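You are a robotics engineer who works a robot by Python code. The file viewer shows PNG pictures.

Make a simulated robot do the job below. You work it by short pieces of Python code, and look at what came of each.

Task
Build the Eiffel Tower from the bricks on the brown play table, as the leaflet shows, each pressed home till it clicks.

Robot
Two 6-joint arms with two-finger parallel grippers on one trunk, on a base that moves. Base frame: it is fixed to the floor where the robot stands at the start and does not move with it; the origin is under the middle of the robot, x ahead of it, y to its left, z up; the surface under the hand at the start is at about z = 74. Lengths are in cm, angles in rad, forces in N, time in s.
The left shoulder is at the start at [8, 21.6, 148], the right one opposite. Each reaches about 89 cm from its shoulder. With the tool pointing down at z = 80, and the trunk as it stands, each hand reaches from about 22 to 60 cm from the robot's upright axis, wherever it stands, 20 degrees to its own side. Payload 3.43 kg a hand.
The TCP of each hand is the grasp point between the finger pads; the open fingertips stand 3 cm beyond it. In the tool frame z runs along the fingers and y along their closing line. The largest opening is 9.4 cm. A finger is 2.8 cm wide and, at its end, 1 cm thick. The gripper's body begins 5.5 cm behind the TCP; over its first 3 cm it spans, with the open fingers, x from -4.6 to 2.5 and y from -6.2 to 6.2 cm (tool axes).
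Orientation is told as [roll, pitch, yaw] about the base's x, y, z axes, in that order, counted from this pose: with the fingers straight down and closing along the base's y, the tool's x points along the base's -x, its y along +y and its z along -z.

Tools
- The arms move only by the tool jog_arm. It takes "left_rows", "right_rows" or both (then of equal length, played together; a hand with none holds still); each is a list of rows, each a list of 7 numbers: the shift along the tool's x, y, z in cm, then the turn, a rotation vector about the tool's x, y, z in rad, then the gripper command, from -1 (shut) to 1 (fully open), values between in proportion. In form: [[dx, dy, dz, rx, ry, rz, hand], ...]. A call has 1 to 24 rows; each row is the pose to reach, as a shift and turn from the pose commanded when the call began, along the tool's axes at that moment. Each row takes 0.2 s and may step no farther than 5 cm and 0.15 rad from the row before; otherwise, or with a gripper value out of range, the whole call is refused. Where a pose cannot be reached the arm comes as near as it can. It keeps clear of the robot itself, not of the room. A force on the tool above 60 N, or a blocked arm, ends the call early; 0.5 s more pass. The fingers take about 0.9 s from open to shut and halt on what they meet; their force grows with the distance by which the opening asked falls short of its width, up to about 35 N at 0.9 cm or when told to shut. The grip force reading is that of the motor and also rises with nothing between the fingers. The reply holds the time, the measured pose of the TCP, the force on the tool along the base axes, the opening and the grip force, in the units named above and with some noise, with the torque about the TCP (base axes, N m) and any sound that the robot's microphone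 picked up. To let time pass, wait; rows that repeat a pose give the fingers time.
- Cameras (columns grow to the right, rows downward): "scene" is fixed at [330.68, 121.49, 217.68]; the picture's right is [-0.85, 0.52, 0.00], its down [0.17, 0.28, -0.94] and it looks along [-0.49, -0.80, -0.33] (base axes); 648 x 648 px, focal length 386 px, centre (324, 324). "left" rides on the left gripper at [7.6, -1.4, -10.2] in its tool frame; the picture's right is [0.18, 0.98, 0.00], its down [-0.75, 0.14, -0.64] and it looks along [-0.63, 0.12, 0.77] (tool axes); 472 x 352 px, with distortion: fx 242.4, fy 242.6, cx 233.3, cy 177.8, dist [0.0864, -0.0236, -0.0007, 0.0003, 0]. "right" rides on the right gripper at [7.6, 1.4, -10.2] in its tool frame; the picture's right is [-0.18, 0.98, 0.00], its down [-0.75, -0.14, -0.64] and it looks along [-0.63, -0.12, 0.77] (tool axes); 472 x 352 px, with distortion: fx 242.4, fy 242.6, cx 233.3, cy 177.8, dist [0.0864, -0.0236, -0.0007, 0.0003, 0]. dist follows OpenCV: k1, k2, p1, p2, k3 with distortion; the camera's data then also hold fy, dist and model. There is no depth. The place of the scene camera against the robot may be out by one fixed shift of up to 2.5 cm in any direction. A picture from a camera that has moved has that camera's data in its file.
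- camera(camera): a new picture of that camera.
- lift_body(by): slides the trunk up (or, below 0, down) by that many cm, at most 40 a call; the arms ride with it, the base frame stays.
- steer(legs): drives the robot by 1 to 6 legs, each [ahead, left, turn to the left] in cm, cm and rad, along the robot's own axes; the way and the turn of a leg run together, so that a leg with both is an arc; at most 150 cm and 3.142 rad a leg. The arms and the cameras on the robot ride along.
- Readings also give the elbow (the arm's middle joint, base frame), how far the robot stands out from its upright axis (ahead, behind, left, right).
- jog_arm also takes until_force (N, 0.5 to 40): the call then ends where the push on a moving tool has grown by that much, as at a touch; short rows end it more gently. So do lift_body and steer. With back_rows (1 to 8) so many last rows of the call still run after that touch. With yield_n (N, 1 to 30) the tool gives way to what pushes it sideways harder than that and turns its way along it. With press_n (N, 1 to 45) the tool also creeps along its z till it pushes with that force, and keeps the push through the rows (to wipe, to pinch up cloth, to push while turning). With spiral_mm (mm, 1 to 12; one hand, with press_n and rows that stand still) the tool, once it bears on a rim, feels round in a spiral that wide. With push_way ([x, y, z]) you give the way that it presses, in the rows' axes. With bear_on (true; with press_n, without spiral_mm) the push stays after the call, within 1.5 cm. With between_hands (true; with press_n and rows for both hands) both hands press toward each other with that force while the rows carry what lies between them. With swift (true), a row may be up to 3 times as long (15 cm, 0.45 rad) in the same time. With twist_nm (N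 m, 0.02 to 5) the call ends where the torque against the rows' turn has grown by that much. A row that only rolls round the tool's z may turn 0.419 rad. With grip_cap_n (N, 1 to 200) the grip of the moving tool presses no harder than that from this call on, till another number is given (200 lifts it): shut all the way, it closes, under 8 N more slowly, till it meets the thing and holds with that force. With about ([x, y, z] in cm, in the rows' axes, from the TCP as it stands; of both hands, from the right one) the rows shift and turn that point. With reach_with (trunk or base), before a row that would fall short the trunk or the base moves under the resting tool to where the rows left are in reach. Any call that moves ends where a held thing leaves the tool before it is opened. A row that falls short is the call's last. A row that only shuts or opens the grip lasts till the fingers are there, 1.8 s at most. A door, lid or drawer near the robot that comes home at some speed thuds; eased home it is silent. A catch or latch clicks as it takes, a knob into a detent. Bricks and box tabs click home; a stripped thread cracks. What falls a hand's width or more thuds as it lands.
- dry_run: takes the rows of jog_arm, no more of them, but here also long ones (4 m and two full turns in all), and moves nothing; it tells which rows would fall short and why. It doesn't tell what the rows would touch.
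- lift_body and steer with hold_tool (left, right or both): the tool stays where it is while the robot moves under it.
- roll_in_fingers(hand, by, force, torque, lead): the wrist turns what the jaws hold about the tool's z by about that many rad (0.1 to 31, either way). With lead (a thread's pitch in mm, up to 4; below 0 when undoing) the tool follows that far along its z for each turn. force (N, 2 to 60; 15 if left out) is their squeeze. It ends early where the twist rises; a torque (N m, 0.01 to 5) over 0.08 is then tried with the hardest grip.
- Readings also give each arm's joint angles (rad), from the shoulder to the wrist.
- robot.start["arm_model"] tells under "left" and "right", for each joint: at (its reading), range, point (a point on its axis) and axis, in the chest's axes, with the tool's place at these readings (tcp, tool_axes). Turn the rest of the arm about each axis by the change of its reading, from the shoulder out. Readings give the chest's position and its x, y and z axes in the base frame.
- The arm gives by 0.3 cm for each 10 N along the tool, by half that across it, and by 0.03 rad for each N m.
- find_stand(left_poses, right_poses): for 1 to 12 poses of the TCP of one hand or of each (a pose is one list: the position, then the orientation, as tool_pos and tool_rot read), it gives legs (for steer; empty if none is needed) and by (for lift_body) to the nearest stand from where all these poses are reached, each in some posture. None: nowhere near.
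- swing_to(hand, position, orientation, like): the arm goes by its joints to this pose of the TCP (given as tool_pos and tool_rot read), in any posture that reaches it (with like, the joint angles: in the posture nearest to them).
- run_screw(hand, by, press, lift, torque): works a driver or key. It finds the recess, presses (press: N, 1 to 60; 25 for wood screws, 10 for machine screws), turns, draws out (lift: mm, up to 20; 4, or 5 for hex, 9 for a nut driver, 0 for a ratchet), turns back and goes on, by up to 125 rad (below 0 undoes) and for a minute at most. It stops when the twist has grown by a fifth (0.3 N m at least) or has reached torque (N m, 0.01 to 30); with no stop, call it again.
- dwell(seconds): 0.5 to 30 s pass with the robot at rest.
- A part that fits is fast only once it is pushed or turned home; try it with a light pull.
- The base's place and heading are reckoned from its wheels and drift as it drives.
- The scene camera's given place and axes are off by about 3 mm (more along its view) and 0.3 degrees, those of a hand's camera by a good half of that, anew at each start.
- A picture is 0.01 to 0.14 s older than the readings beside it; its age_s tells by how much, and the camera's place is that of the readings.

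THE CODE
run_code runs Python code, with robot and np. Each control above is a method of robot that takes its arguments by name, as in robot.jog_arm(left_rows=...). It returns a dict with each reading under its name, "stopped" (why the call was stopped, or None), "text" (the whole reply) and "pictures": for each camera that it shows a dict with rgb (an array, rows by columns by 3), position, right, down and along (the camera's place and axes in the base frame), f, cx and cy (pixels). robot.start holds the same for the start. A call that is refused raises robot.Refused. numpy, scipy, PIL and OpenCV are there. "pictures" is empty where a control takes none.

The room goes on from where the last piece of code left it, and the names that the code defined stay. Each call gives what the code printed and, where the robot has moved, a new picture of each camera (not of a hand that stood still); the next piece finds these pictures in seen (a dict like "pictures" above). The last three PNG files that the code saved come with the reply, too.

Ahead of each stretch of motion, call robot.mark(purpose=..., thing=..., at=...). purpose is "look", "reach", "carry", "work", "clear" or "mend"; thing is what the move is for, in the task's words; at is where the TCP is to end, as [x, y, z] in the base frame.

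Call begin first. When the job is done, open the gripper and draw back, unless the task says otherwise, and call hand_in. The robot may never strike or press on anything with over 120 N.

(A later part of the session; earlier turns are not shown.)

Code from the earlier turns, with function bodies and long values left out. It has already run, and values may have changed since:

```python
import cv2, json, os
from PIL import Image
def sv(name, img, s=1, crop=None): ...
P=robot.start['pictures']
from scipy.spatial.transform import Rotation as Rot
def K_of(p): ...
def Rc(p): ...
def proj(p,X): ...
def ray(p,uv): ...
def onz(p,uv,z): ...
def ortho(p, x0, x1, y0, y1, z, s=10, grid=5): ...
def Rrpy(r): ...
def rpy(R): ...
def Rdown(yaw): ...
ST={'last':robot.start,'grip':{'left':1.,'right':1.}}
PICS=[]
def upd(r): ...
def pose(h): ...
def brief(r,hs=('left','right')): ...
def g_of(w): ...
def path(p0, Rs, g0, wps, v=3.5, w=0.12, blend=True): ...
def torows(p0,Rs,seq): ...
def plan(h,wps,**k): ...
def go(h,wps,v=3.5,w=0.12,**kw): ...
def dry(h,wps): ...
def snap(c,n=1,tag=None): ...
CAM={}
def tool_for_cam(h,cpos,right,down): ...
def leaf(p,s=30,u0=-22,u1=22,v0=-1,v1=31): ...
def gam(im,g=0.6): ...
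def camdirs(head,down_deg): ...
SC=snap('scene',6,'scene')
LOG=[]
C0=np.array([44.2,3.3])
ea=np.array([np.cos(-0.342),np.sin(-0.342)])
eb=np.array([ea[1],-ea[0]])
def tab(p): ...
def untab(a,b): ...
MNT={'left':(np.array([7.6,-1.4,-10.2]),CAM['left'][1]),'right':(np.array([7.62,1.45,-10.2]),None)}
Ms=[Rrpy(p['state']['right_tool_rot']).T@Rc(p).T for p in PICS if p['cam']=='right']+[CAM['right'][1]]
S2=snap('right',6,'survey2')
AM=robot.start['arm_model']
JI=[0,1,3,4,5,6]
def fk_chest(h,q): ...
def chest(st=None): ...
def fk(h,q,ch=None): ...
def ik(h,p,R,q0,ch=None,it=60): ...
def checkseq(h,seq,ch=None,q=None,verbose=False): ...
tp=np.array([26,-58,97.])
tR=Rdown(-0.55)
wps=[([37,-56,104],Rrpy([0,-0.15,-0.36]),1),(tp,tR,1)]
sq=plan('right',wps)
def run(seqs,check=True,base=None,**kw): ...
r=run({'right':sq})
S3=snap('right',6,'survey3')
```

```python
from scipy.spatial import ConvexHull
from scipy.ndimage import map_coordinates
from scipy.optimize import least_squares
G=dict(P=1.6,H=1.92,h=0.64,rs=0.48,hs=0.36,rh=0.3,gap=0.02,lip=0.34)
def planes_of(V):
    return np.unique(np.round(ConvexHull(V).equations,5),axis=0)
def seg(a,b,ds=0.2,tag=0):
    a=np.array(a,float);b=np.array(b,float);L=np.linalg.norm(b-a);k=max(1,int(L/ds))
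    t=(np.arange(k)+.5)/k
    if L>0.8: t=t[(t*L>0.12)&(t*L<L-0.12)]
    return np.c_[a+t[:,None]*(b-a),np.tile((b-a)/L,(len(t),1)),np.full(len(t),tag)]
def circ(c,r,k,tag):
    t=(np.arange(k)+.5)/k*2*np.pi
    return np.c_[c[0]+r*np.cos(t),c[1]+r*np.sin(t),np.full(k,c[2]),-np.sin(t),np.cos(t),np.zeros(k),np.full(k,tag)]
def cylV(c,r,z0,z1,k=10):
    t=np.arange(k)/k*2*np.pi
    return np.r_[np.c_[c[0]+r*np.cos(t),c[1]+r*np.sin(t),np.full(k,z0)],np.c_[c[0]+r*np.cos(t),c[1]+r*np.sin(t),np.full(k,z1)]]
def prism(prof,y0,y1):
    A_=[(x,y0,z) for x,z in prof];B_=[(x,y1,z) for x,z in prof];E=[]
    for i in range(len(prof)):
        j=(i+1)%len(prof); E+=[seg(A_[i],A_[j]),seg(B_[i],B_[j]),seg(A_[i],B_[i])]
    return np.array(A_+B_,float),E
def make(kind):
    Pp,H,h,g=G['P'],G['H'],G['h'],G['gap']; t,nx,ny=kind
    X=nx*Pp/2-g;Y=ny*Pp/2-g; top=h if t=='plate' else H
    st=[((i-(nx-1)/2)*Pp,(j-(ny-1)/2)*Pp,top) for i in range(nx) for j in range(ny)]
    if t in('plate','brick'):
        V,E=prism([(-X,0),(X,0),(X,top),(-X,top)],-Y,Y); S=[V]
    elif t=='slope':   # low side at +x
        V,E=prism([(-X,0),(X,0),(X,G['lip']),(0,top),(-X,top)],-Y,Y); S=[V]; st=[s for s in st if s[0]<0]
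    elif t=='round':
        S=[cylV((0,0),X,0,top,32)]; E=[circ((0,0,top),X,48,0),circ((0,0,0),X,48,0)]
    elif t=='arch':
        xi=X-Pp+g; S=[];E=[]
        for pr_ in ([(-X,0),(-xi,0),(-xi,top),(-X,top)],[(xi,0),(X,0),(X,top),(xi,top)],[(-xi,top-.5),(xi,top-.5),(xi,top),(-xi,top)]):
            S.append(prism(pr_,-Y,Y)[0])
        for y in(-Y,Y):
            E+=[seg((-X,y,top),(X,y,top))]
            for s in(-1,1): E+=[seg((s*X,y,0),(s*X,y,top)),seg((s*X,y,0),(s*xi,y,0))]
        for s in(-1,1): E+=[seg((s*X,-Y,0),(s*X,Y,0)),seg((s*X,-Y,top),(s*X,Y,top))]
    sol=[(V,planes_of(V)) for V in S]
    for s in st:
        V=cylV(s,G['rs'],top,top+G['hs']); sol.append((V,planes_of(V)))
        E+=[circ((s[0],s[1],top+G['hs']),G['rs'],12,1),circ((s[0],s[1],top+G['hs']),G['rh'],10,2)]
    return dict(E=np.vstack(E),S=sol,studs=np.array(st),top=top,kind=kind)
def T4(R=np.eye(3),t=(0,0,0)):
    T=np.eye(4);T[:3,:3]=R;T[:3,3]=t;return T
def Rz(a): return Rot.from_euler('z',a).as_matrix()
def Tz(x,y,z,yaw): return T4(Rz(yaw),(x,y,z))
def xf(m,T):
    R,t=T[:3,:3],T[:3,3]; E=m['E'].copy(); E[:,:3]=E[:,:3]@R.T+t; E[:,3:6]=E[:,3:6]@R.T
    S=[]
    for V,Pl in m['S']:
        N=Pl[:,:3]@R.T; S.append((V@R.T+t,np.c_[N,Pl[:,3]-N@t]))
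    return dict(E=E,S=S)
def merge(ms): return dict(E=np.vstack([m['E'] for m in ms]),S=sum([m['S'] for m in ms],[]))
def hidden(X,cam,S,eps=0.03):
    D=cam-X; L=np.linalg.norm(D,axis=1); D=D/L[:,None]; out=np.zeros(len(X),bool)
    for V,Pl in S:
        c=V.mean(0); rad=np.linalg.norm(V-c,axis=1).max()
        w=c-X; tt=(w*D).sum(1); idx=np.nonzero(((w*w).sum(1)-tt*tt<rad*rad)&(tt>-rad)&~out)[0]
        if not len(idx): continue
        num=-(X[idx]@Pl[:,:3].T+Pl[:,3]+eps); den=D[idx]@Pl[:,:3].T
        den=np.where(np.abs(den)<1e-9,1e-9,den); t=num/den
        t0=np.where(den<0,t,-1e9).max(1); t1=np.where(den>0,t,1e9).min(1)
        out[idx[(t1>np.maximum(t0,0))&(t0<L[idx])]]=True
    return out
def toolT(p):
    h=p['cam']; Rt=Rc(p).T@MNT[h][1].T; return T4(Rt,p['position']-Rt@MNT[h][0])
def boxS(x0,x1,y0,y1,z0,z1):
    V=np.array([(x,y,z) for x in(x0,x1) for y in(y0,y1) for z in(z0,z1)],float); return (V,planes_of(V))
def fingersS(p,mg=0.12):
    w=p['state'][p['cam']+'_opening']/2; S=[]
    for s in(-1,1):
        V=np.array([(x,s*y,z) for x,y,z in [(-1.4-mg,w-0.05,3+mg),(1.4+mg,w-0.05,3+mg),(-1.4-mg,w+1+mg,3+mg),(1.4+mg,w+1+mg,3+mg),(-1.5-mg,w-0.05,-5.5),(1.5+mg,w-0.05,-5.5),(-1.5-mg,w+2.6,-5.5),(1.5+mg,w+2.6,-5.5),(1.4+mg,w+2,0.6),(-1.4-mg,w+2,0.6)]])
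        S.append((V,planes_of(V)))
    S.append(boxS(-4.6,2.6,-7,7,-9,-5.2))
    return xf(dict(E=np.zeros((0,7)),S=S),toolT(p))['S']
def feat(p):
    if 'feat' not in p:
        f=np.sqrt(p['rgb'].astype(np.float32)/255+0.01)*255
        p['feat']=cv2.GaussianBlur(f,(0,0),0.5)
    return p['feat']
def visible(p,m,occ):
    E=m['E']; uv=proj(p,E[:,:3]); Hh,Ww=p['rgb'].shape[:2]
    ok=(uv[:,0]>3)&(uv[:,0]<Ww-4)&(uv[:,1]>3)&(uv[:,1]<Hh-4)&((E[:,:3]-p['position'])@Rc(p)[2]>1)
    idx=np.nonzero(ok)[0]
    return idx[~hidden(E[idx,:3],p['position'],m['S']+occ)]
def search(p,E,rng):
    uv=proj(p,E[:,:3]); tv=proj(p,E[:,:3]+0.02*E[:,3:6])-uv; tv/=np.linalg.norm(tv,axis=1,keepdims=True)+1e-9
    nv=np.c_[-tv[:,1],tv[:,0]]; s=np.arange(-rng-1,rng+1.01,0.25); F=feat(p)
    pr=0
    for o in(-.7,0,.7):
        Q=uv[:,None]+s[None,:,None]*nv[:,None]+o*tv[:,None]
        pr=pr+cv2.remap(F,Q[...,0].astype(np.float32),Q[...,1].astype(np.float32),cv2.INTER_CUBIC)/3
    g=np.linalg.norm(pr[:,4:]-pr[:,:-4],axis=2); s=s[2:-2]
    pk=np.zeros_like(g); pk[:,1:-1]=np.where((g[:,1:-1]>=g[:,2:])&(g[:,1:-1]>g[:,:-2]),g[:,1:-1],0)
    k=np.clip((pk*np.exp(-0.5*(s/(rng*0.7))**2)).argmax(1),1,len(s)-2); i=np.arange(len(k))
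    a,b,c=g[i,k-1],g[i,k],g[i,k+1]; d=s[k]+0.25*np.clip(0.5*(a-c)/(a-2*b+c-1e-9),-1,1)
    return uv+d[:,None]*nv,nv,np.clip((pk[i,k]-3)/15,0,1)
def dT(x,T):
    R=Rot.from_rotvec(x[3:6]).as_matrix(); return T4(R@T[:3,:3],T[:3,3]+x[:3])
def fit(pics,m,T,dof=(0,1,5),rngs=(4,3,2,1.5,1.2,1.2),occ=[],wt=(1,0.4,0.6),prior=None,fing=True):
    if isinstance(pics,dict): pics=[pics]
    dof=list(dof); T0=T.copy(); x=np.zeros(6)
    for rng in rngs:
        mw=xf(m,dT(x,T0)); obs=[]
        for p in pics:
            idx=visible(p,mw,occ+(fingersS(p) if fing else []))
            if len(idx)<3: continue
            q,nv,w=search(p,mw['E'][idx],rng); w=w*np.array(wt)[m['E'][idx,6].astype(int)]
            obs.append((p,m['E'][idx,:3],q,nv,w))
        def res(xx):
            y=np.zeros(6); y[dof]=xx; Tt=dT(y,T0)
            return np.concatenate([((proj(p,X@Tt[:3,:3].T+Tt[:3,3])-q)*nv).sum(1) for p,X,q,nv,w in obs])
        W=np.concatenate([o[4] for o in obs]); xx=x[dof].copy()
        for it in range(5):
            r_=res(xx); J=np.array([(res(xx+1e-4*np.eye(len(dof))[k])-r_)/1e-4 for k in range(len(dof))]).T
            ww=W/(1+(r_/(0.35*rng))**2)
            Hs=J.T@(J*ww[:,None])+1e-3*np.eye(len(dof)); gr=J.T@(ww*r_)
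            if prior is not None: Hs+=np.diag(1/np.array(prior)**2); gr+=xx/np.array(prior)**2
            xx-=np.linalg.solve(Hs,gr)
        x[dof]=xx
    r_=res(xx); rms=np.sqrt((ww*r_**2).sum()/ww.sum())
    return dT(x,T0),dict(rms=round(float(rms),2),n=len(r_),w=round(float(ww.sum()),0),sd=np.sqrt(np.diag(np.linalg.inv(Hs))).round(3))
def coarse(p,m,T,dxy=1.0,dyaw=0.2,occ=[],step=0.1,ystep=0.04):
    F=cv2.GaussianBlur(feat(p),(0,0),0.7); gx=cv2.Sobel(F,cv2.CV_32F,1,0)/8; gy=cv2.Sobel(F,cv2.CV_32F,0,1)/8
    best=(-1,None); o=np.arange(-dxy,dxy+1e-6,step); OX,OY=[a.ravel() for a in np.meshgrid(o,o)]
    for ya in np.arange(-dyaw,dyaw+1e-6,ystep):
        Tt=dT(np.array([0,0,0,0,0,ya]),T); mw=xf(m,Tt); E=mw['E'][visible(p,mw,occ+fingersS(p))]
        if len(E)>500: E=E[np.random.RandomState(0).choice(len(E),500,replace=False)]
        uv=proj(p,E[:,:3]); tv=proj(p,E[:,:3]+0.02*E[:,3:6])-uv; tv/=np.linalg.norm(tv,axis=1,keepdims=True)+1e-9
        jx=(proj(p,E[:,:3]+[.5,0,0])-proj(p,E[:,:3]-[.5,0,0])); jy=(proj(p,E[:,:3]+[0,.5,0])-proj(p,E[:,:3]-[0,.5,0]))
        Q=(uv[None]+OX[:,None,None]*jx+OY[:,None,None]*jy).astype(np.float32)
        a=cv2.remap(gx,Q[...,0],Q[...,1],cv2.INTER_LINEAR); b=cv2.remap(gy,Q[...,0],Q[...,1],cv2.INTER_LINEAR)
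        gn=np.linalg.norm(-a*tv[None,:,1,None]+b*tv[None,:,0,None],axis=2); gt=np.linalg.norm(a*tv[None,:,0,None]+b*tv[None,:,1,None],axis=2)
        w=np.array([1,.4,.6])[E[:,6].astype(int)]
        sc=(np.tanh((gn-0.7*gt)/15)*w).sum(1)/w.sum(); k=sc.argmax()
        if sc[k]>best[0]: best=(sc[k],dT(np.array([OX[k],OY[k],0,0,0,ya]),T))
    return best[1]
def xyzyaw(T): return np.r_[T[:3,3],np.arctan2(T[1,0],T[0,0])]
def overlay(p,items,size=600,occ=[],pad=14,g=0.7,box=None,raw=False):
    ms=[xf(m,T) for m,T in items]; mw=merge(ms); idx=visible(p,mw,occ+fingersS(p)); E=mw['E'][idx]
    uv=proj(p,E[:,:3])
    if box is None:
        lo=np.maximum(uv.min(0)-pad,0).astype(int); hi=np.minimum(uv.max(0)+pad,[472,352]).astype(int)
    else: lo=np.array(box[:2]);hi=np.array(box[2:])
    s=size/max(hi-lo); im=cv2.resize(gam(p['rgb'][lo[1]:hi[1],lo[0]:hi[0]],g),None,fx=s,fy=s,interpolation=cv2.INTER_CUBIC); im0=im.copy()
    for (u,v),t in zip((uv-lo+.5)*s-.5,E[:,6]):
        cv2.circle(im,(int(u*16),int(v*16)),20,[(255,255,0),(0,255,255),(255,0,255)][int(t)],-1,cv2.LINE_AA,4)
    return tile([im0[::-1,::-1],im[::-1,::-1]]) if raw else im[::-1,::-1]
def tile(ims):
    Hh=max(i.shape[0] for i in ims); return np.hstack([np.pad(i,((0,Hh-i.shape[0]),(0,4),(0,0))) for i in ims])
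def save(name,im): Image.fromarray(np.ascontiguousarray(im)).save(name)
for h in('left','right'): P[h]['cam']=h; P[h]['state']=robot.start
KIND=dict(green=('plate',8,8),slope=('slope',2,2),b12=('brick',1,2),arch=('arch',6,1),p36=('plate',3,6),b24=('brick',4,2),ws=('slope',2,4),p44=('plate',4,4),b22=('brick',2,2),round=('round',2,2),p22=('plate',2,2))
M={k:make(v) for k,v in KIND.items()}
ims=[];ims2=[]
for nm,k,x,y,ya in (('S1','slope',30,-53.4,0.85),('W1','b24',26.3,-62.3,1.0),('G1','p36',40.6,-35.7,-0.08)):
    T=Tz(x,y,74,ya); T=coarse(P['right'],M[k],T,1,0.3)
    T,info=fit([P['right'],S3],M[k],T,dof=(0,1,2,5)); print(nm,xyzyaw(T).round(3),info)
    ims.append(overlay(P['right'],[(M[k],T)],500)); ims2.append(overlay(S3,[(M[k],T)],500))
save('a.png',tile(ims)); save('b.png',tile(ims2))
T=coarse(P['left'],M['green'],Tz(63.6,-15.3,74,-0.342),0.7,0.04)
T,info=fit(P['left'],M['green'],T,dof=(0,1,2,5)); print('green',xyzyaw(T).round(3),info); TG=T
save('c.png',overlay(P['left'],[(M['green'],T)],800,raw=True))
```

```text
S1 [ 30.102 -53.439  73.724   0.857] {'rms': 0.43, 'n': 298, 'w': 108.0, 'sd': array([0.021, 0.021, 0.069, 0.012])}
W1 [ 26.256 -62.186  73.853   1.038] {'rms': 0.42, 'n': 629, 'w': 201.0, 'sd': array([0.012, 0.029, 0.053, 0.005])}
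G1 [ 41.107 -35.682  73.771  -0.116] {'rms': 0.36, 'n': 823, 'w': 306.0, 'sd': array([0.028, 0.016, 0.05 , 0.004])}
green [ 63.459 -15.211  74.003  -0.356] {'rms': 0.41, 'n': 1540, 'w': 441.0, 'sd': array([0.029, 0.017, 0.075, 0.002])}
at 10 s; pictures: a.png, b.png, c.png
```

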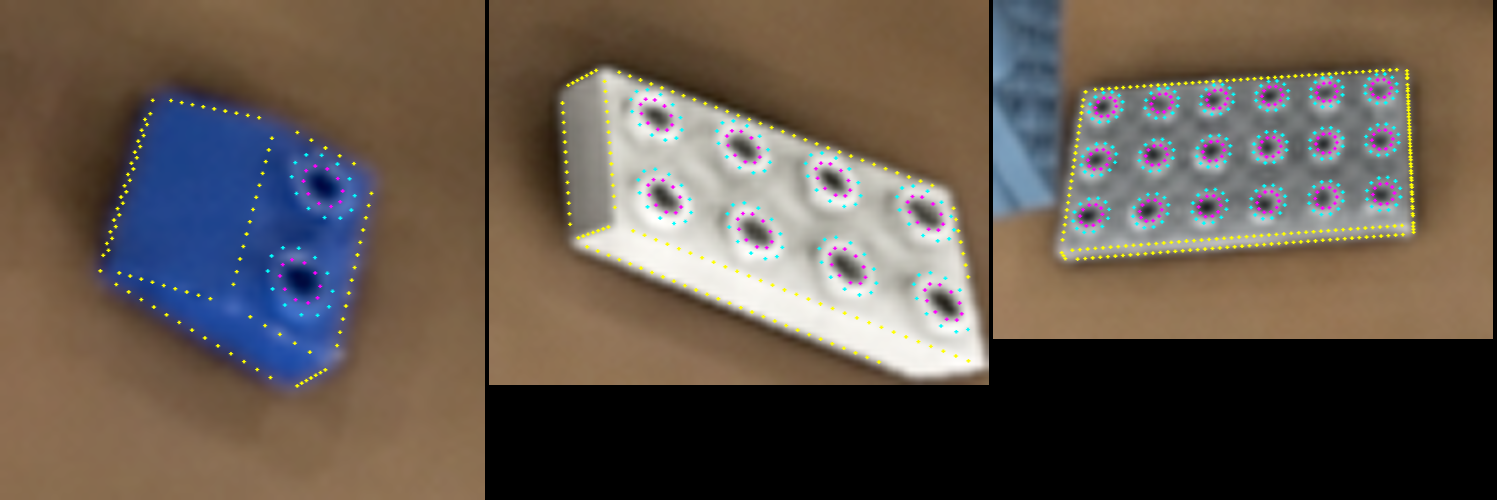

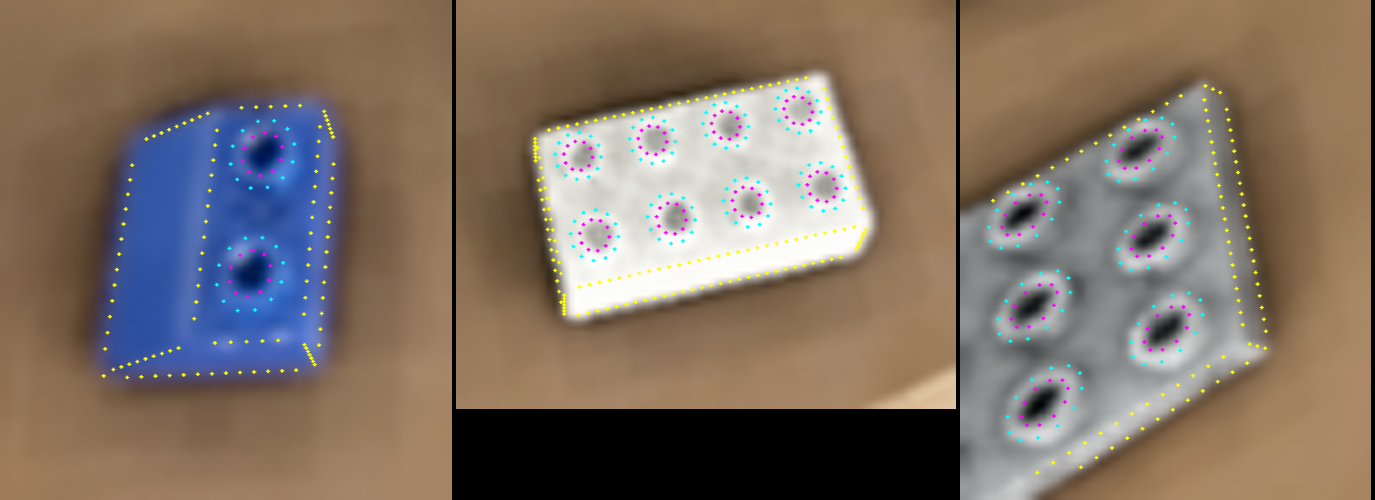

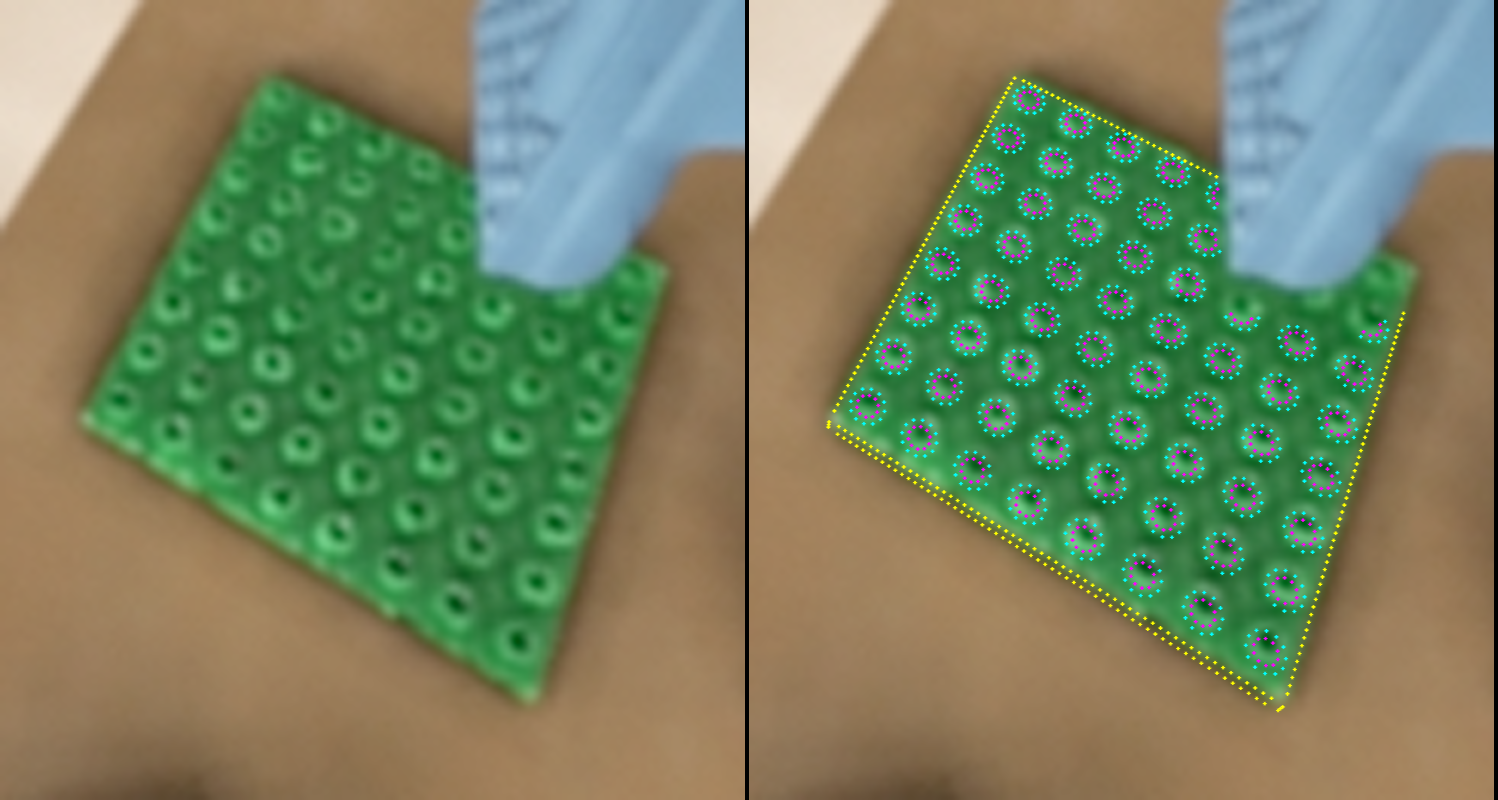

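```python
ZT=73.85
def loc(pics,k,x,y,ya,dxy=1.0,dyaw=0.3,z=None,dof=(0,1,5)):
    p=pics if isinstance(pics,dict) else pics[0]
    T=coarse(p,M[k],Tz(x,y,ZT if z is None else z,ya),dxy,dyaw)
    return fit(pics,M[k],T,dof=dof)
PC={}
for nm,k,pics,x,y,ya in (('S1','slope',[S3,P['right']],30.1,-53.4,0.85),('W1','b24',[S3,P['right']],26.3,-62.2,1.04),('G1','p36',[P['right'],S3],41,-35.7,-0.1),('B4','b12',[S3],23.2,-71.6,1.8)):
    T,info=loc(pics,k,x,y,ya); PC[nm]=(k,T); print(nm,xyzyaw(T).round(3),tab(T[:3,3]).round(1),info)
x,y,z,ya=xyzyaw(PC['S1'][1])
sR=plan('right',[([x,y,98.8],Rdown(ya),g_of(5.4))],w=0.13)
sL=plan('left',[([36,24,101],Rdown(0.0),1)])
print(checkseq('right',sR),checkseq('left',sL))
robot.mark(purpose='reach',thing='blue slope brick',at=[x,y,77.6])
r=run({'right':sR,'left':sL}); brief(r)
r=upd(robot.lift_body(by=-16)); brief(r); print(r['chest position'])
pk=snap('right',5,'S1 hover')
T,info=loc(pk,'slope',x,y,ya,0.6,0.12); print(xyzyaw(T).round(3),info)
T2,info=fit(pk,M['slope'],T,dof=(0,1,2,5)); print(xyzyaw(T2).round(3),info)
print('tool from cam',toolT(pk)[:3,3].round(2),rpy(toolT(pk)[:3,:3]).round(4))
save('a.png',overlay(pk,[(M['slope'],T2)],700,raw=True))
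```

```text
S1 [ 30.083 -53.416  73.85    0.861] [ 5.7 58.2] {'rms': 0.44, 'n': 298, 'w': 105.0, 'sd': array([0.015, 0.017, 0.013])}
W1 [ 26.257 -62.188  73.85    1.038] [ 5.1 67.7] {'rms': 0.42, 'n': 629, 'w': 200.0, 'sd': array([0.011, 0.013, 0.005])}
G1 [ 41.067 -35.701  73.85   -0.116] [10.1 37.8] {'rms': 0.37, 'n': 823, 'w': 301.0, 'sd': array([0.012, 0.01 , 0.004])}
B4 [ 23.183 -71.823  73.85    1.785] [ 5.4 77.8] {'rms': 0.34, 'n': 116, 'w': 54.0, 'sd': array([0.026, 0.03 , 0.031])}
(np.float64(7.322120129361609e-06), array([0.76, 1.26, 0.77, 2.86, 0.1 , 1.18]), array([ 9.65331453e-01,  1.08080273e-01,  0.00000000e+00,  1.79409376e+00,
        2.10134212e-04, -1.90215120e+00, -1.82621260e+00])) (np.float64(1.8507512699150508), array([1.33, 0.99, 0.4 , 2.86, 0.  , 2.47]), array([ 8.44536640e-02, -1.65842780e-01,  0.00000000e+00,  2.16269318e+00,
        1.10103377e-04, -1.99659792e+00, -8.44078545e-02]))
Traceback (most recent call last):
  File "code14", line 15, in <module>
    r=run({'right':sR,'left':sL}); brief(r)
  File "code12", line 12, in run
    if 'every row is in reach' not in t: raise RuntimeError(t)
                                         ^^^^^^^^^^^^^^^^^^^^^
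RuntimeError: left hand would fall short: row 2, 3, 4, 5, 6, 7, 8, 9, 10, 11 (row 2: joint 5 at its end (1 is at the shoulder); short by 1.9 cm and 0.0 rad; another posture of the arm reaches the last pose; with reach_with the robot looks for a place from which the rows are in reach)
at 10 s; pictures: scene
```

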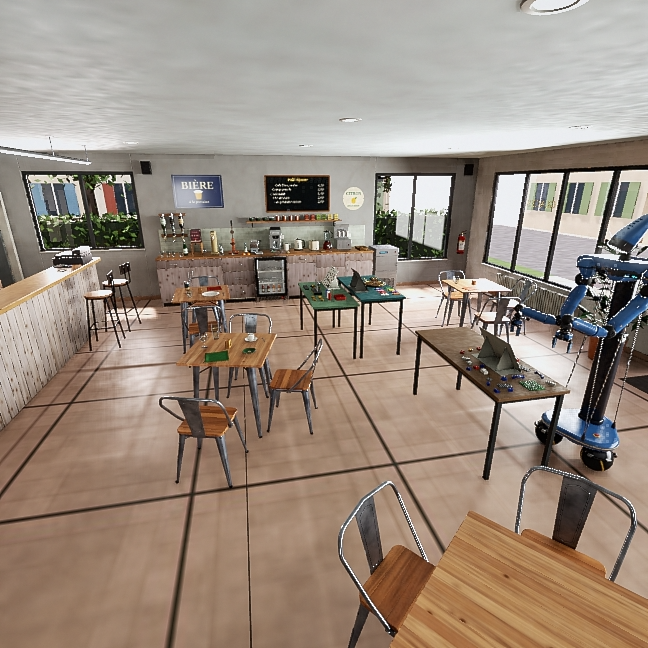

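```python
sL=plan('left',[([48,3,105],Rrpy([0,-0.1,0]),1),([40,22,103],Rrpy([0,-0.15,0]),1)])
print(checkseq('left',sL))
robot.mark(purpose='reach',thing='blue slope brick',at=[x,y,77.6])
r=run({'right':sR,'left':sL}); brief(r)
r=upd(robot.lift_body(by=-16)); brief(r); print(r['chest position'])
pk=snap('right',5,'S1 hover')
T,info=loc(pk,'slope',x,y,ya,0.6,0.12); print(xyzyaw(T).round(3),info)
T2,info=fit(pk,M['slope'],T,dof=(0,1,2,5)); print(xyzyaw(T2).round(3),info)
print('tool from cam',toolT(pk)[:3,3].round(2),rpy(toolT(pk)[:3,:3]).round(4))
save('a.png',overlay(pk,[(M['slope'],T2)],700,raw=True))
```

```text
(np.float64(0.0009169612185103896), array([1.33, 1.03, 0.38, 2.82, 0.02, 2.47]), array([ 1.28104567e-02, -1.24949798e-01,  0.00000000e+00,  2.18267932e+00,
        2.12179495e-03, -1.90748719e+00, -1.19586425e-02]))
t=13.5 stopped=None
 left pos [40.19, 22.12, 103.25] rot [0.004, -0.15, 0.001] F [-0.4, 0.2, 0.4] T [-0.03, -0.01, -0.01] open 9.42 gf 0.1
 right pos [30.24, -53.46, 98.63] rot [0.0, 0.002, 0.857] F [0.5, 0.2, -0.5] T [-0.03, 0.0, 0.0] open 5.43 gf 0.0
  left joints allow a turn about the tool's z of: [2.967, -2.967]
  right joints allow a turn about the tool's z of: [4.712, -1.047]
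t=16.0 stopped=None
 left pos [40.2, 22.01, 87.17] rot [0.004, -0.15, 0.001] F [-0.6, 0.4, -0.9] T [0.02, 0.02, -0.01] open 9.42 gf 0.1
 right pos [30.17, -53.5, 82.59] rot [0.0, 0.002, 0.857] F [1.0, 0.4, -0.4] T [0.0, 0.0, -0.02] open 5.43 gf 0.0
[0.14, 0.03, 131.96]
[ 30.157 -53.359  73.85    0.863] {'rms': 0.39, 'n': 152, 'w': 56.0, 'sd': array([0.015, 0.015, 0.012])}
[ 30.041 -53.486  74.383   0.859] {'rms': 0.35, 'n': 152, 'w': 71.0, 'sd': array([0.033, 0.029, 0.109, 0.011])}
tool from cam [ 30.12 -53.38  82.63] [0.003  0.0032 0.8586]
at 16 s; pictures: scene, right, left, a.png
```

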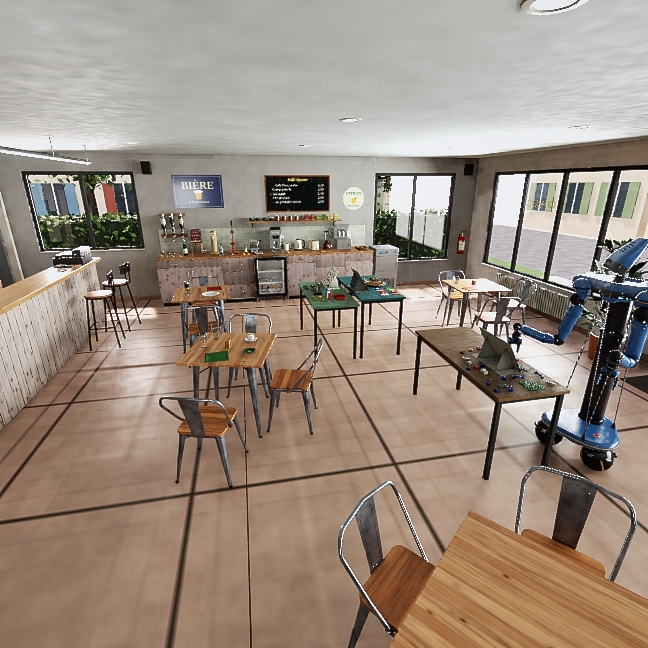

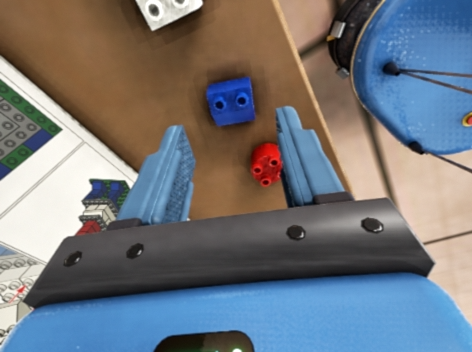

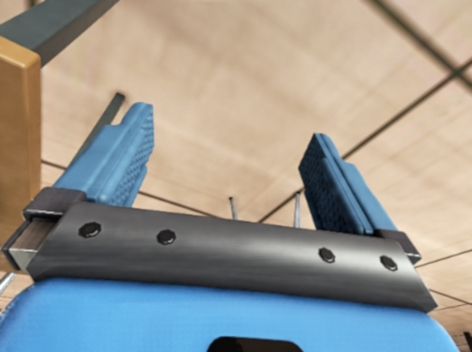

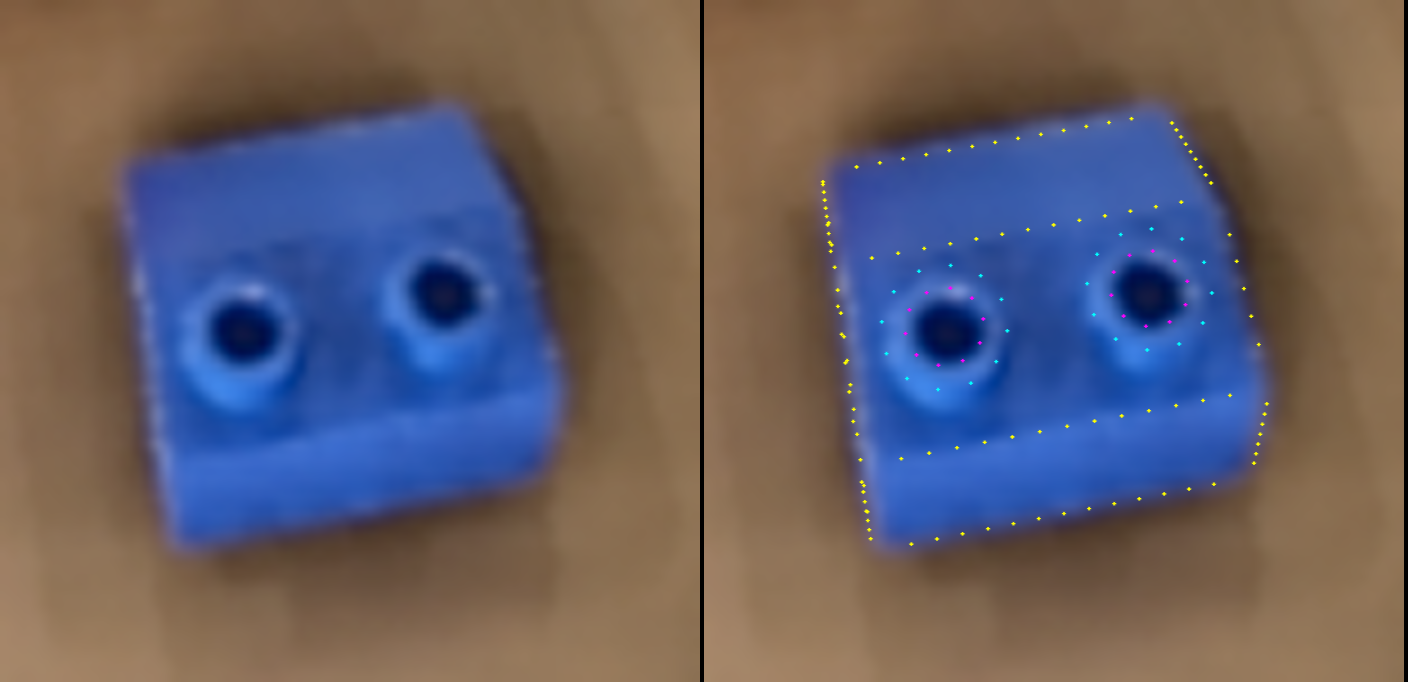

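```python
def grasp(h,p,R,gopen=None,gclose=-1,v=2.5,**kw):
    g=ST['grip'][h] if gopen is None else gopen
    s=plan(h,[(p,R,g)],v=v); s+=[(np.array(p,float),R,g),(np.array(p,float),R,gclose),(np.array(p,float),R,gclose)]
    return run({h:s},**kw)
x,y,z,ya=xyzyaw(T)
r=grasp('right',[x,y,ZT+3.75],Rdown(0.86)); brief(r,['right'])
pg=snap('right',5,'S1 gripped')
Tt=toolT(pg); print('tool from cam',Tt[:3,3].round(2),rpy(Tt[:3,:3]).round(4))
Tg,info=loc(pg,'slope',x,y,ya,0.4,0.08); print(xyzyaw(Tg).round(3),info)
Tg2,info=fit(pg,M['slope'],Tg,dof=(0,1,2,5)); print(xyzyaw(Tg2).round(3),info)
T3,info=fit([pg,pk,S3],M['slope'],Tg,dof=(0,1,2,5)); print('3 views',xyzyaw(T3).round(3),info)
print((np.linalg.inv(Tt)@Tg).round(3))
save('a.png',overlay(pg,[(M['slope'],Tg)],750,raw=True,pad=35))
```

```text
t=17.9 stopped=None
 right pos [30.03, -53.28, 77.53] rot [0.003, -0.004, 0.86] F [-0.2, -0.7, 1.3] T [0.04, 0.0, -0.02] open 3.02 gf 34.7
  left_mean force: [0.07, -0.17, 0.09]
  right_mean force: [-0.08, -0.1, 0.14]
  right joints allow a turn about the tool's z of: [4.712, -1.047]
tool from cam [ 30.04 -53.25  77.59] [ 0.0016 -0.0052  0.8585]
[ 30.122 -53.247  73.85    0.841] {'rms': 0.38, 'n': 112, 'w': 42.0, 'sd': array([0.019, 0.017, 0.014])}
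[ 30.051 -53.289  73.987   0.851] {'rms': 0.36, 'n': 111, 'w': 44.0, 'sd': array([0.045, 0.034, 0.093, 0.015])}
3 views [ 30.043 -53.471  74.289   0.856] {'rms': 0.4, 'n': 442, 'w': 159.0, 'sd': array([0.018, 0.014, 0.046, 0.008])}
[[-1.000e+00 -1.700e-02 -5.000e-03 -3.600e-02]
 [-1.700e-02  1.000e+00  2.000e-03 -6.600e-02]
 [ 5.000e-03  2.000e-03 -1.000e+00  3.738e+00]
 [ 0.000e+00  0.000e+00  0.000e+00  1.000e+00]]
at 18 s; pictures: scene, right, a.png
```

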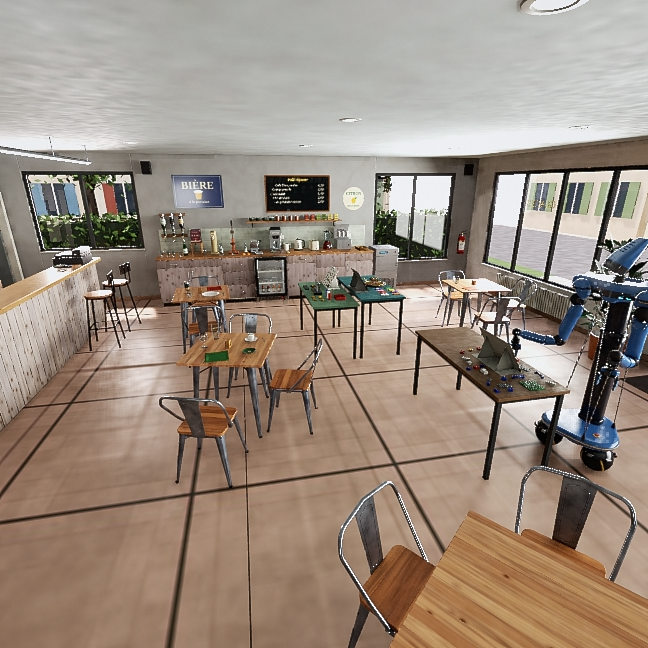

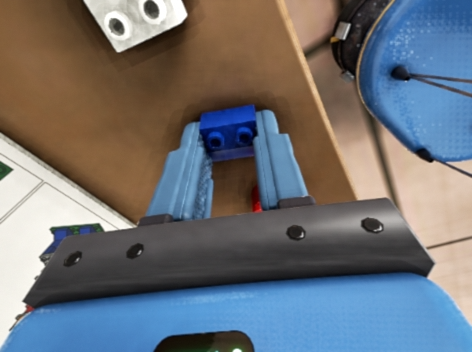

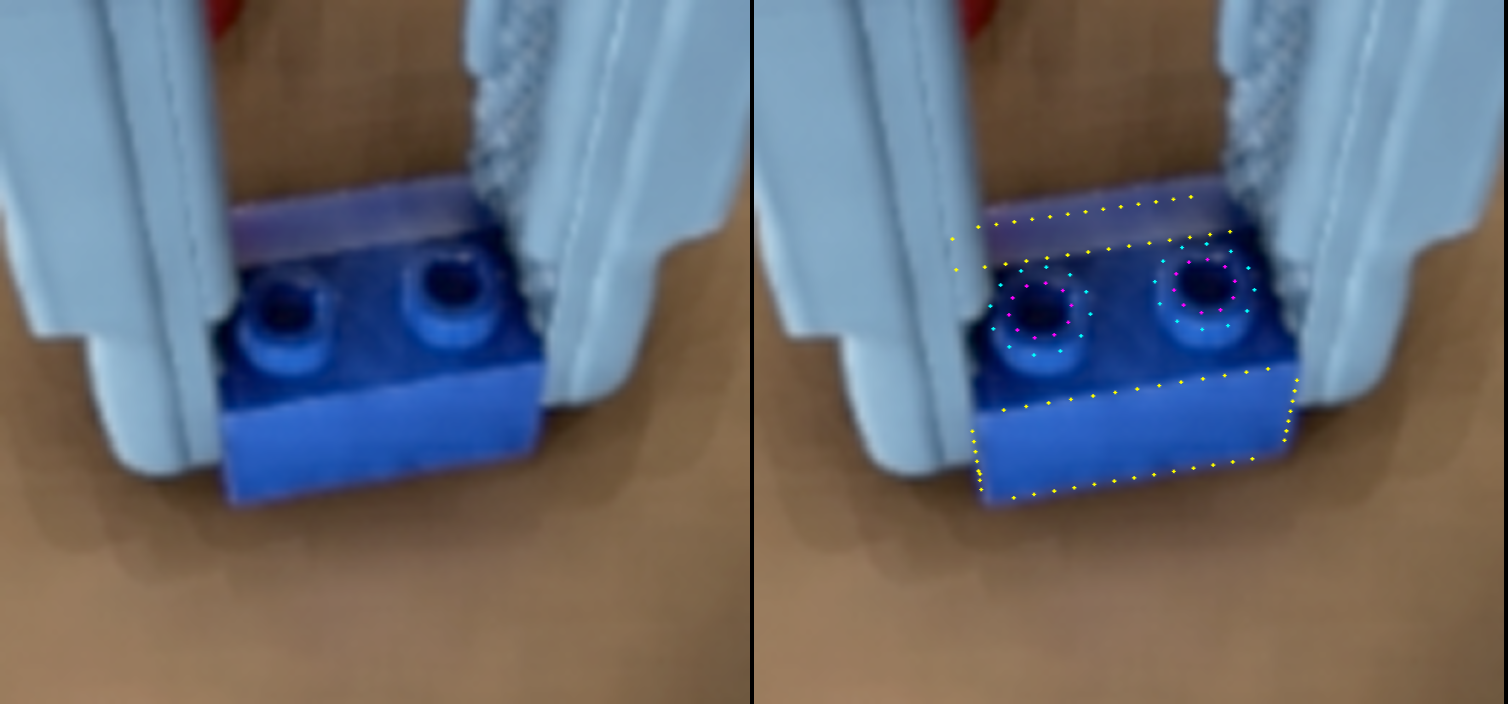

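```python
G0=dict(G)
for par,vals in (('lip',(0.45,0.55,0.64,0.72,0.8)),('hs',(0.3,0.36,0.42,0.48)),('rs',(0.42,0.45,0.48)),('rh',(0.24,0.27,0.3,0.33))):
    best=[]
    for v_ in vals:
        G[par]=v_; m=make(KIND['slope']); out=[]
        for p_,T_ in((pg,Tg),(pk,T)):
            Tq,info=fit(p_,m,T_,dof=(0,1,2,5),rngs=(2,1.5,1.2)); out.append((info['w'],info['rms'],round(Tq[2,3],2)))
        print(par,v_,out); best.append(sum(o[0] for o in out))
    G[par]=vals[int(np.argmax(best))]
print(G)
```

```text
lip 0.45 [(46.0, 0.34, np.float64(73.97)), (74.0, 0.33, np.float64(74.41))]
lip 0.55 [(49.0, 0.36, np.float64(74.31)), (80.0, 0.3, np.float64(74.33))]
lip 0.64 [(48.0, 0.38, np.float64(74.12)), (84.0, 0.28, np.float64(74.23))]
lip 0.72 [(56.0, 0.3, np.float64(73.96)), (78.0, 0.31, np.float64(74.13))]
lip 0.8 [(49.0, 0.35, np.float64(73.9)), (71.0, 0.35, np.float64(74.03))]
hs 0.3 [(55.0, 0.3, np.float64(73.97)), (79.0, 0.3, np.float64(74.13))]
hs 0.36 [(56.0, 0.3, np.float64(73.96)), (78.0, 0.31, np.float64(74.13))]
hs 0.42 [(56.0, 0.31, np.float64(73.95)), (78.0, 0.31, np.float64(74.13))]
hs 0.48 [(57.0, 0.3, np.float64(73.96)), (77.0, 0.31, np.float64(74.14))]
rs 0.42 [(54.0, 0.32, np.float64(73.96)), (77.0, 0.31, np.float64(74.14))]
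rs 0.45 [(54.0, 0.31, np.float64(73.96)), (80.0, 0.3, np.float64(74.14))]
rs 0.48 [(55.0, 0.3, np.float64(73.97)), (79.0, 0.3, np.float64(74.13))]
rh 0.24 [(53.0, 0.32, np.float64(73.97)), (83.0, 0.28, np.float64(74.15))]
rh 0.27 [(52.0, 0.33, np.float64(73.97)), (83.0, 0.28, np.float64(74.13))]
rh 0.3 [(54.0, 0.31, np.float64(73.96)), (80.0, 0.3, np.float64(74.14))]
rh 0.33 [(56.0, 0.28, np.float64(73.96)), (77.0, 0.31, np.float64(74.12))]
{'P': 1.6, 'H': 1.92, 'h': 0.64, 'rs': 0.45, 'hs': 0.3, 'rh': 0.24, 'gap': 0.02, 'lip': 0.72}
at 18 s; pictures: none, as the robot has not moved
```

```python
G.update(lip=0.68,hs=0.36,rs=0.47,rh=0.28); ZT=73.95
M={k:make(v) for k,v in KIND.items()}
TB=Tz(63.47,-15.21,ZT,-0.356+np.pi/2)
BUILT=[('green',np.eye(4))]
def buildmodel(): return merge([xf(M[k],T_) for k,T_ in BUILT])
Tg,info=fit(pg,M['slope'],Tz(*xyzyaw(Tg)[:2],ZT,0.85)); HELD={'right':('slope',np.linalg.inv(toolT(pg))@Tg)}
print(HELD['right'][1].round(3),info)
def ideal(Th):
    return T4(np.round(Th[:3,:3]),Th[:3,3])
def tool_for(h,Tworld,dz=0):
    Tt=Tworld@np.linalg.inv(ideal(HELD[h][1])); return Tt[:3,3]+[0,0,dz],Tt[:3,:3]
slot=Tz(4.8,3.2,0.64,0)
hp,hR=tool_for('right',TB@slot,1.4); print(hp,rpy(hR))
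p0,R_=pose('right')
wps=[(p0+[0.5,0.5,4],R_,-1),([36,-44,84.5],Rdown(0.93),-1),([56,-16,84.5],Rdown(1.18),-1),(hp+[0,0,2.5],hR,-1),(hp,hR,-1)]
sq=plan('right',wps); print(checkseq('right',sq),len(sq))
robot.mark(purpose='carry',thing='blue slope brick',at=(hp-[0,0,1.4]).tolist())
r=run({'right':sq}); brief(r,['right'])
def measure(h,dxy=0.6,dyaw=0.04,show=True,n=6,bdof=(0,1,5)):
    global TB
    p=snap(h,n,'hover'); Tt=toolT(p); k,Th=HELD[h]; mb=buildmodel()
    Tw=Tt@Th; Tw,ih=fit(p,M[k],Tw,dof=(0,1,5),rngs=(2.5,2,1.5,1.2))
    occ=xf(M[k],Tw)['S']
    Tb=coarse(p,mb,TB,dxy,dyaw,occ=occ,ystep=0.02)
    Tb,ib=fit(p,mb,Tb,dof=bdof,occ=occ,rngs=(2.5,2,1.5,1.2))
    Tb4,ib4=fit(p,mb,Tb,dof=(0,1,2,5),occ=occ,rngs=(2,1.5,1.2,1.2))
    print('tool cam',Tt[:3,3].round(2),rpy(Tt[:3,:3]).round(4))
    print('held',(np.linalg.inv(Tt)@Tw)[:3].round(3).tolist(),ih)
    print('build',xyzyaw(Tb).round(3),ib); print('build z free',xyzyaw(Tb4).round(3),ib4)
    print('held in build',xyzyaw(np.linalg.inv(Tb)@Tw).round(3),' z free',xyzyaw(np.linalg.inv(Tb4)@Tw).round(3))
    if show: save('a.png',overlay(p,[(mb,Tb4),(M[k],Tw)],850,raw=True))
    return p,Tt,Tw,Tb,Tb4
mres=measure('right')
```

```text
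[[-1.000e+00 -1.200e-02 -5.000e-03  1.100e-02]
 [-1.200e-02  1.000e+00  2.000e-03 -5.600e-02]
 [ 5.000e-03  2.000e-03 -1.000e+00  3.638e+00]
 [ 0.000e+00  0.000e+00  0.000e+00  1.000e+00]] {'rms': 0.33, 'n': 111, 'w': 53.0, 'sd': array([0.017, 0.015, 0.013])}
[62.09531872 -9.56609848 79.62751805] [0.         0.         1.21479633]
(np.float64(0.0006953138540515424), array([0.91, 1.19, 0.63, 2.86, 0.03, 1.18]), array([-2.17937665e-01,  6.01736785e-01,  0.00000000e+00,  9.57657025e-01,
        1.45029352e-04, -1.55955271e+00, -9.96891941e-01])) 19
t=22.2 stopped=None
 right pos [62.12, -9.49, 79.68] rot [0.002, -0.001, 1.212] F [0.4, -0.3, 0.9] T [0.02, -0.03, 0.04] open 3.02 gf 34.4
  right joints allow a turn about the tool's z of: [4.014, -1.92]
tool cam [62.16 -9.49 79.7 ] [ 1.0000e-03 -3.6000e-03  1.2112e+00]
held [[-1.0, -0.008, -0.005, 0.003], [-0.008, 1.0, 0.002, -0.05], [0.005, 0.002, -1.0, 3.638]] {'rms': 0.3, 'n': 111, 'w': 54.0, 'sd': array([0.02 , 0.012, 0.013])}
build [ 63.494 -15.189  73.95    1.216] {'rms': 0.31, 'n': 880, 'w': 306.0, 'sd': array([0.005, 0.005, 0.001])}
build z free [ 63.508 -15.186  73.917   1.216] {'rms': 0.29, 'n': 885, 'w': 322.0, 'sd': array([0.007, 0.005, 0.013, 0.001])}
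held in build [ 4.893  3.181  2.109 -0.013]  z free [ 4.886  3.193  2.142 -0.013]
at 22 s; pictures: scene, right, a.png
```

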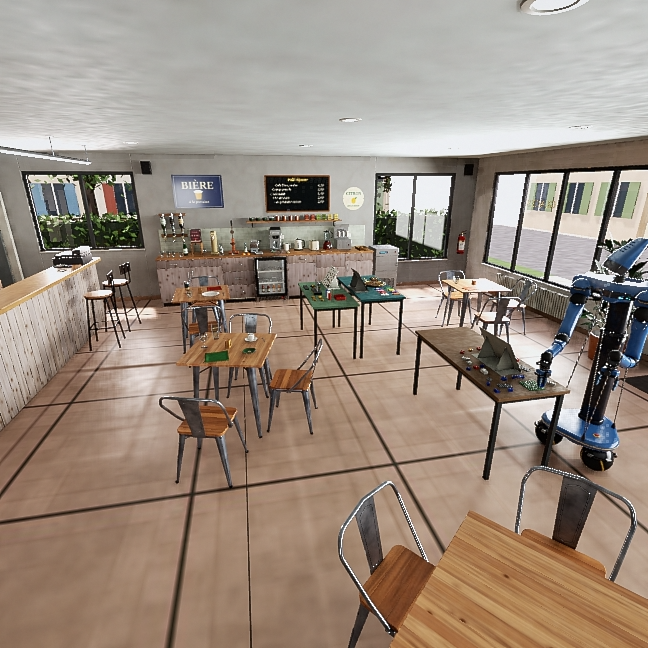

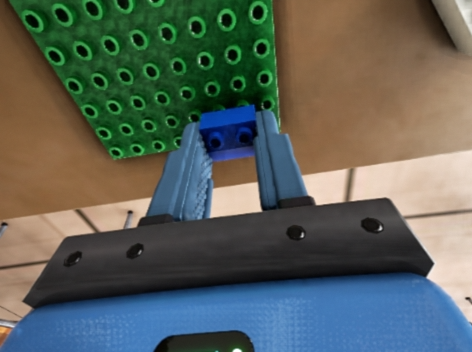

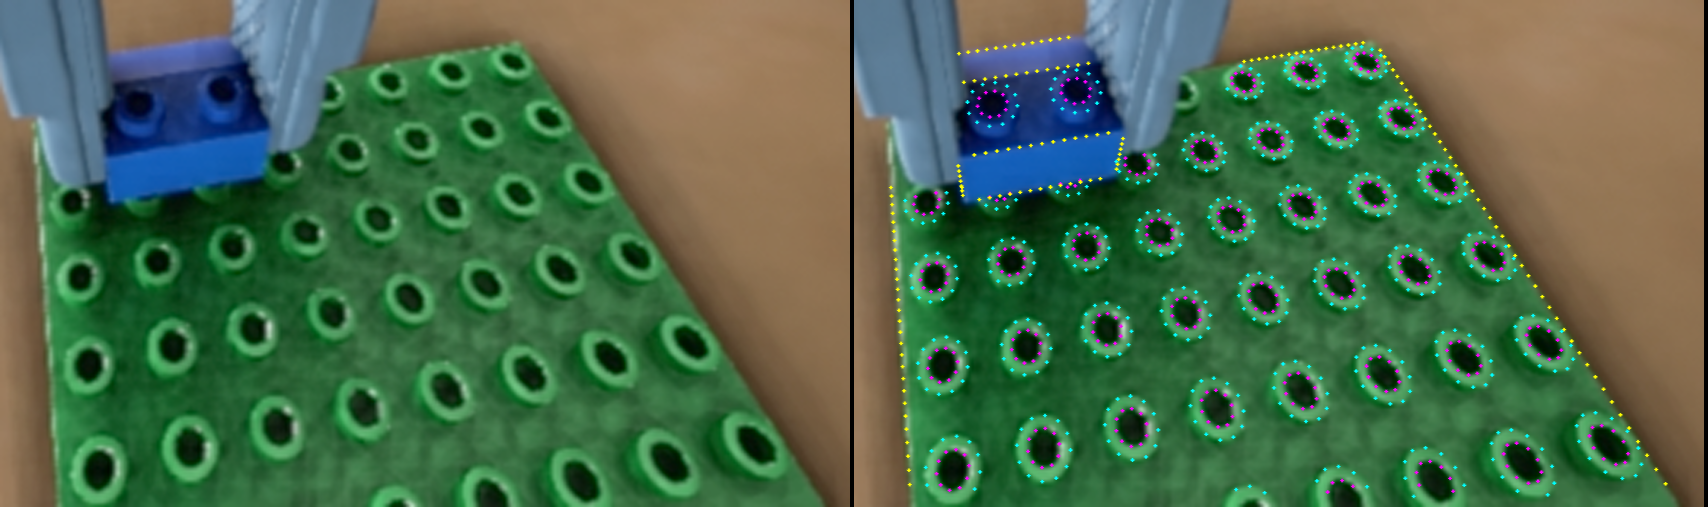

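```python
def corr(h,mres,slot,useyaw=True):
    p,Tt,Tw,Tb,Tb4=mres
    tgt=Tb4@slot; d=tgt[:3,3]-Tw[:3,3]
    # heading from the fingers (they square the brick), tilt from the tool's pose
    Ti=Tt@ideal(np.linalg.inv(Tt)@Tw); dR=tgt[:3,:3]@Ti[:3,:3].T
    return d,dR
def lower(h,d,dR,extra=0.3,force=6,step=0.2,first=0.7,**kw):
    p0,Rs=pose(h); g=ST['grip'][h]; R1=dR@Rs
    # turn about the brick, not about the TCP
    off=Rs@HELD[h][1][:3,3]; d=d+off-dR@off
    H_=-d[2]; zs=[max(H_-first,0)*0.5,max(H_-first,0)]
    while zs[-1]<H_+extra-1e-6: zs.append(min(zs[-1]+step,H_+extra))
    s=[(p0+[d[0],d[1],-z_],R1,g) for z_ in zs]
    return run({h:s},until_force=force,**kw),p0+d
d,dR=corr('right',mres,slot); print(d.round(3),Rot.from_matrix(dR).as_rotvec().round(4))
robot.mark(purpose='work',thing='blue slope brick',at=(pose('right')[0]+d).tolist())
r,seat=lower('right',d,dR); brief(r,['right']); print('seat',seat.round(2))
mres2=measure('right',0.3,0.02)
```

```text
[-0.036 -0.078 -1.502] [-0.0038  0.0003  0.0051]
t=24.0 stopped=stopped in row 6 (right hand): the force on the tool changed by as much as was asked; the commanded pose now lies on the row's line, as far along as the tool got
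 right pos [62.2, -9.63, 78.64] rot [0.001, -0.006, 1.22] F [0.3, 0.6, 0.0] T [0.04, 0.0, 0.0] open 3.02 gf 34.3
  right joints allow a turn about the tool's z of: [4.014, -1.92]
  stopped in row 6 (right hand): the force on the tool changed by as much as was asked; the commanded pose now lies on the row's line, as far along as the tool got
seat [62.08 -9.55 78.18]
tool cam [62.12 -9.53 78.66] [ 1.2000e-03 -1.4000e-03  1.2191e+00]
held [[-1.0, -0.008, -0.005, 0.008], [-0.008, 1.0, 0.002, -0.053], [0.005, 0.002, -1.0, 3.638]] {'rms': 0.31, 'n': 111, 'w': 55.0, 'sd': array([0.02 , 0.011, 0.013])}
build [ 63.365 -15.13   73.95    1.215] {'rms': 0.28, 'n': 843, 'w': 314.0, 'sd': array([0.004, 0.004, 0.001])}
build z free [ 63.37  -15.129  73.937   1.215] {'rms': 0.28, 'n': 844, 'w': 318.0, 'sd': array([0.007, 0.004, 0.012, 0.001])}
held in build [ 4.817  3.068  1.072 -0.005]  z free [ 4.814  3.072  1.084 -0.005]
at 24 s; pictures: scene, right, a.png
```

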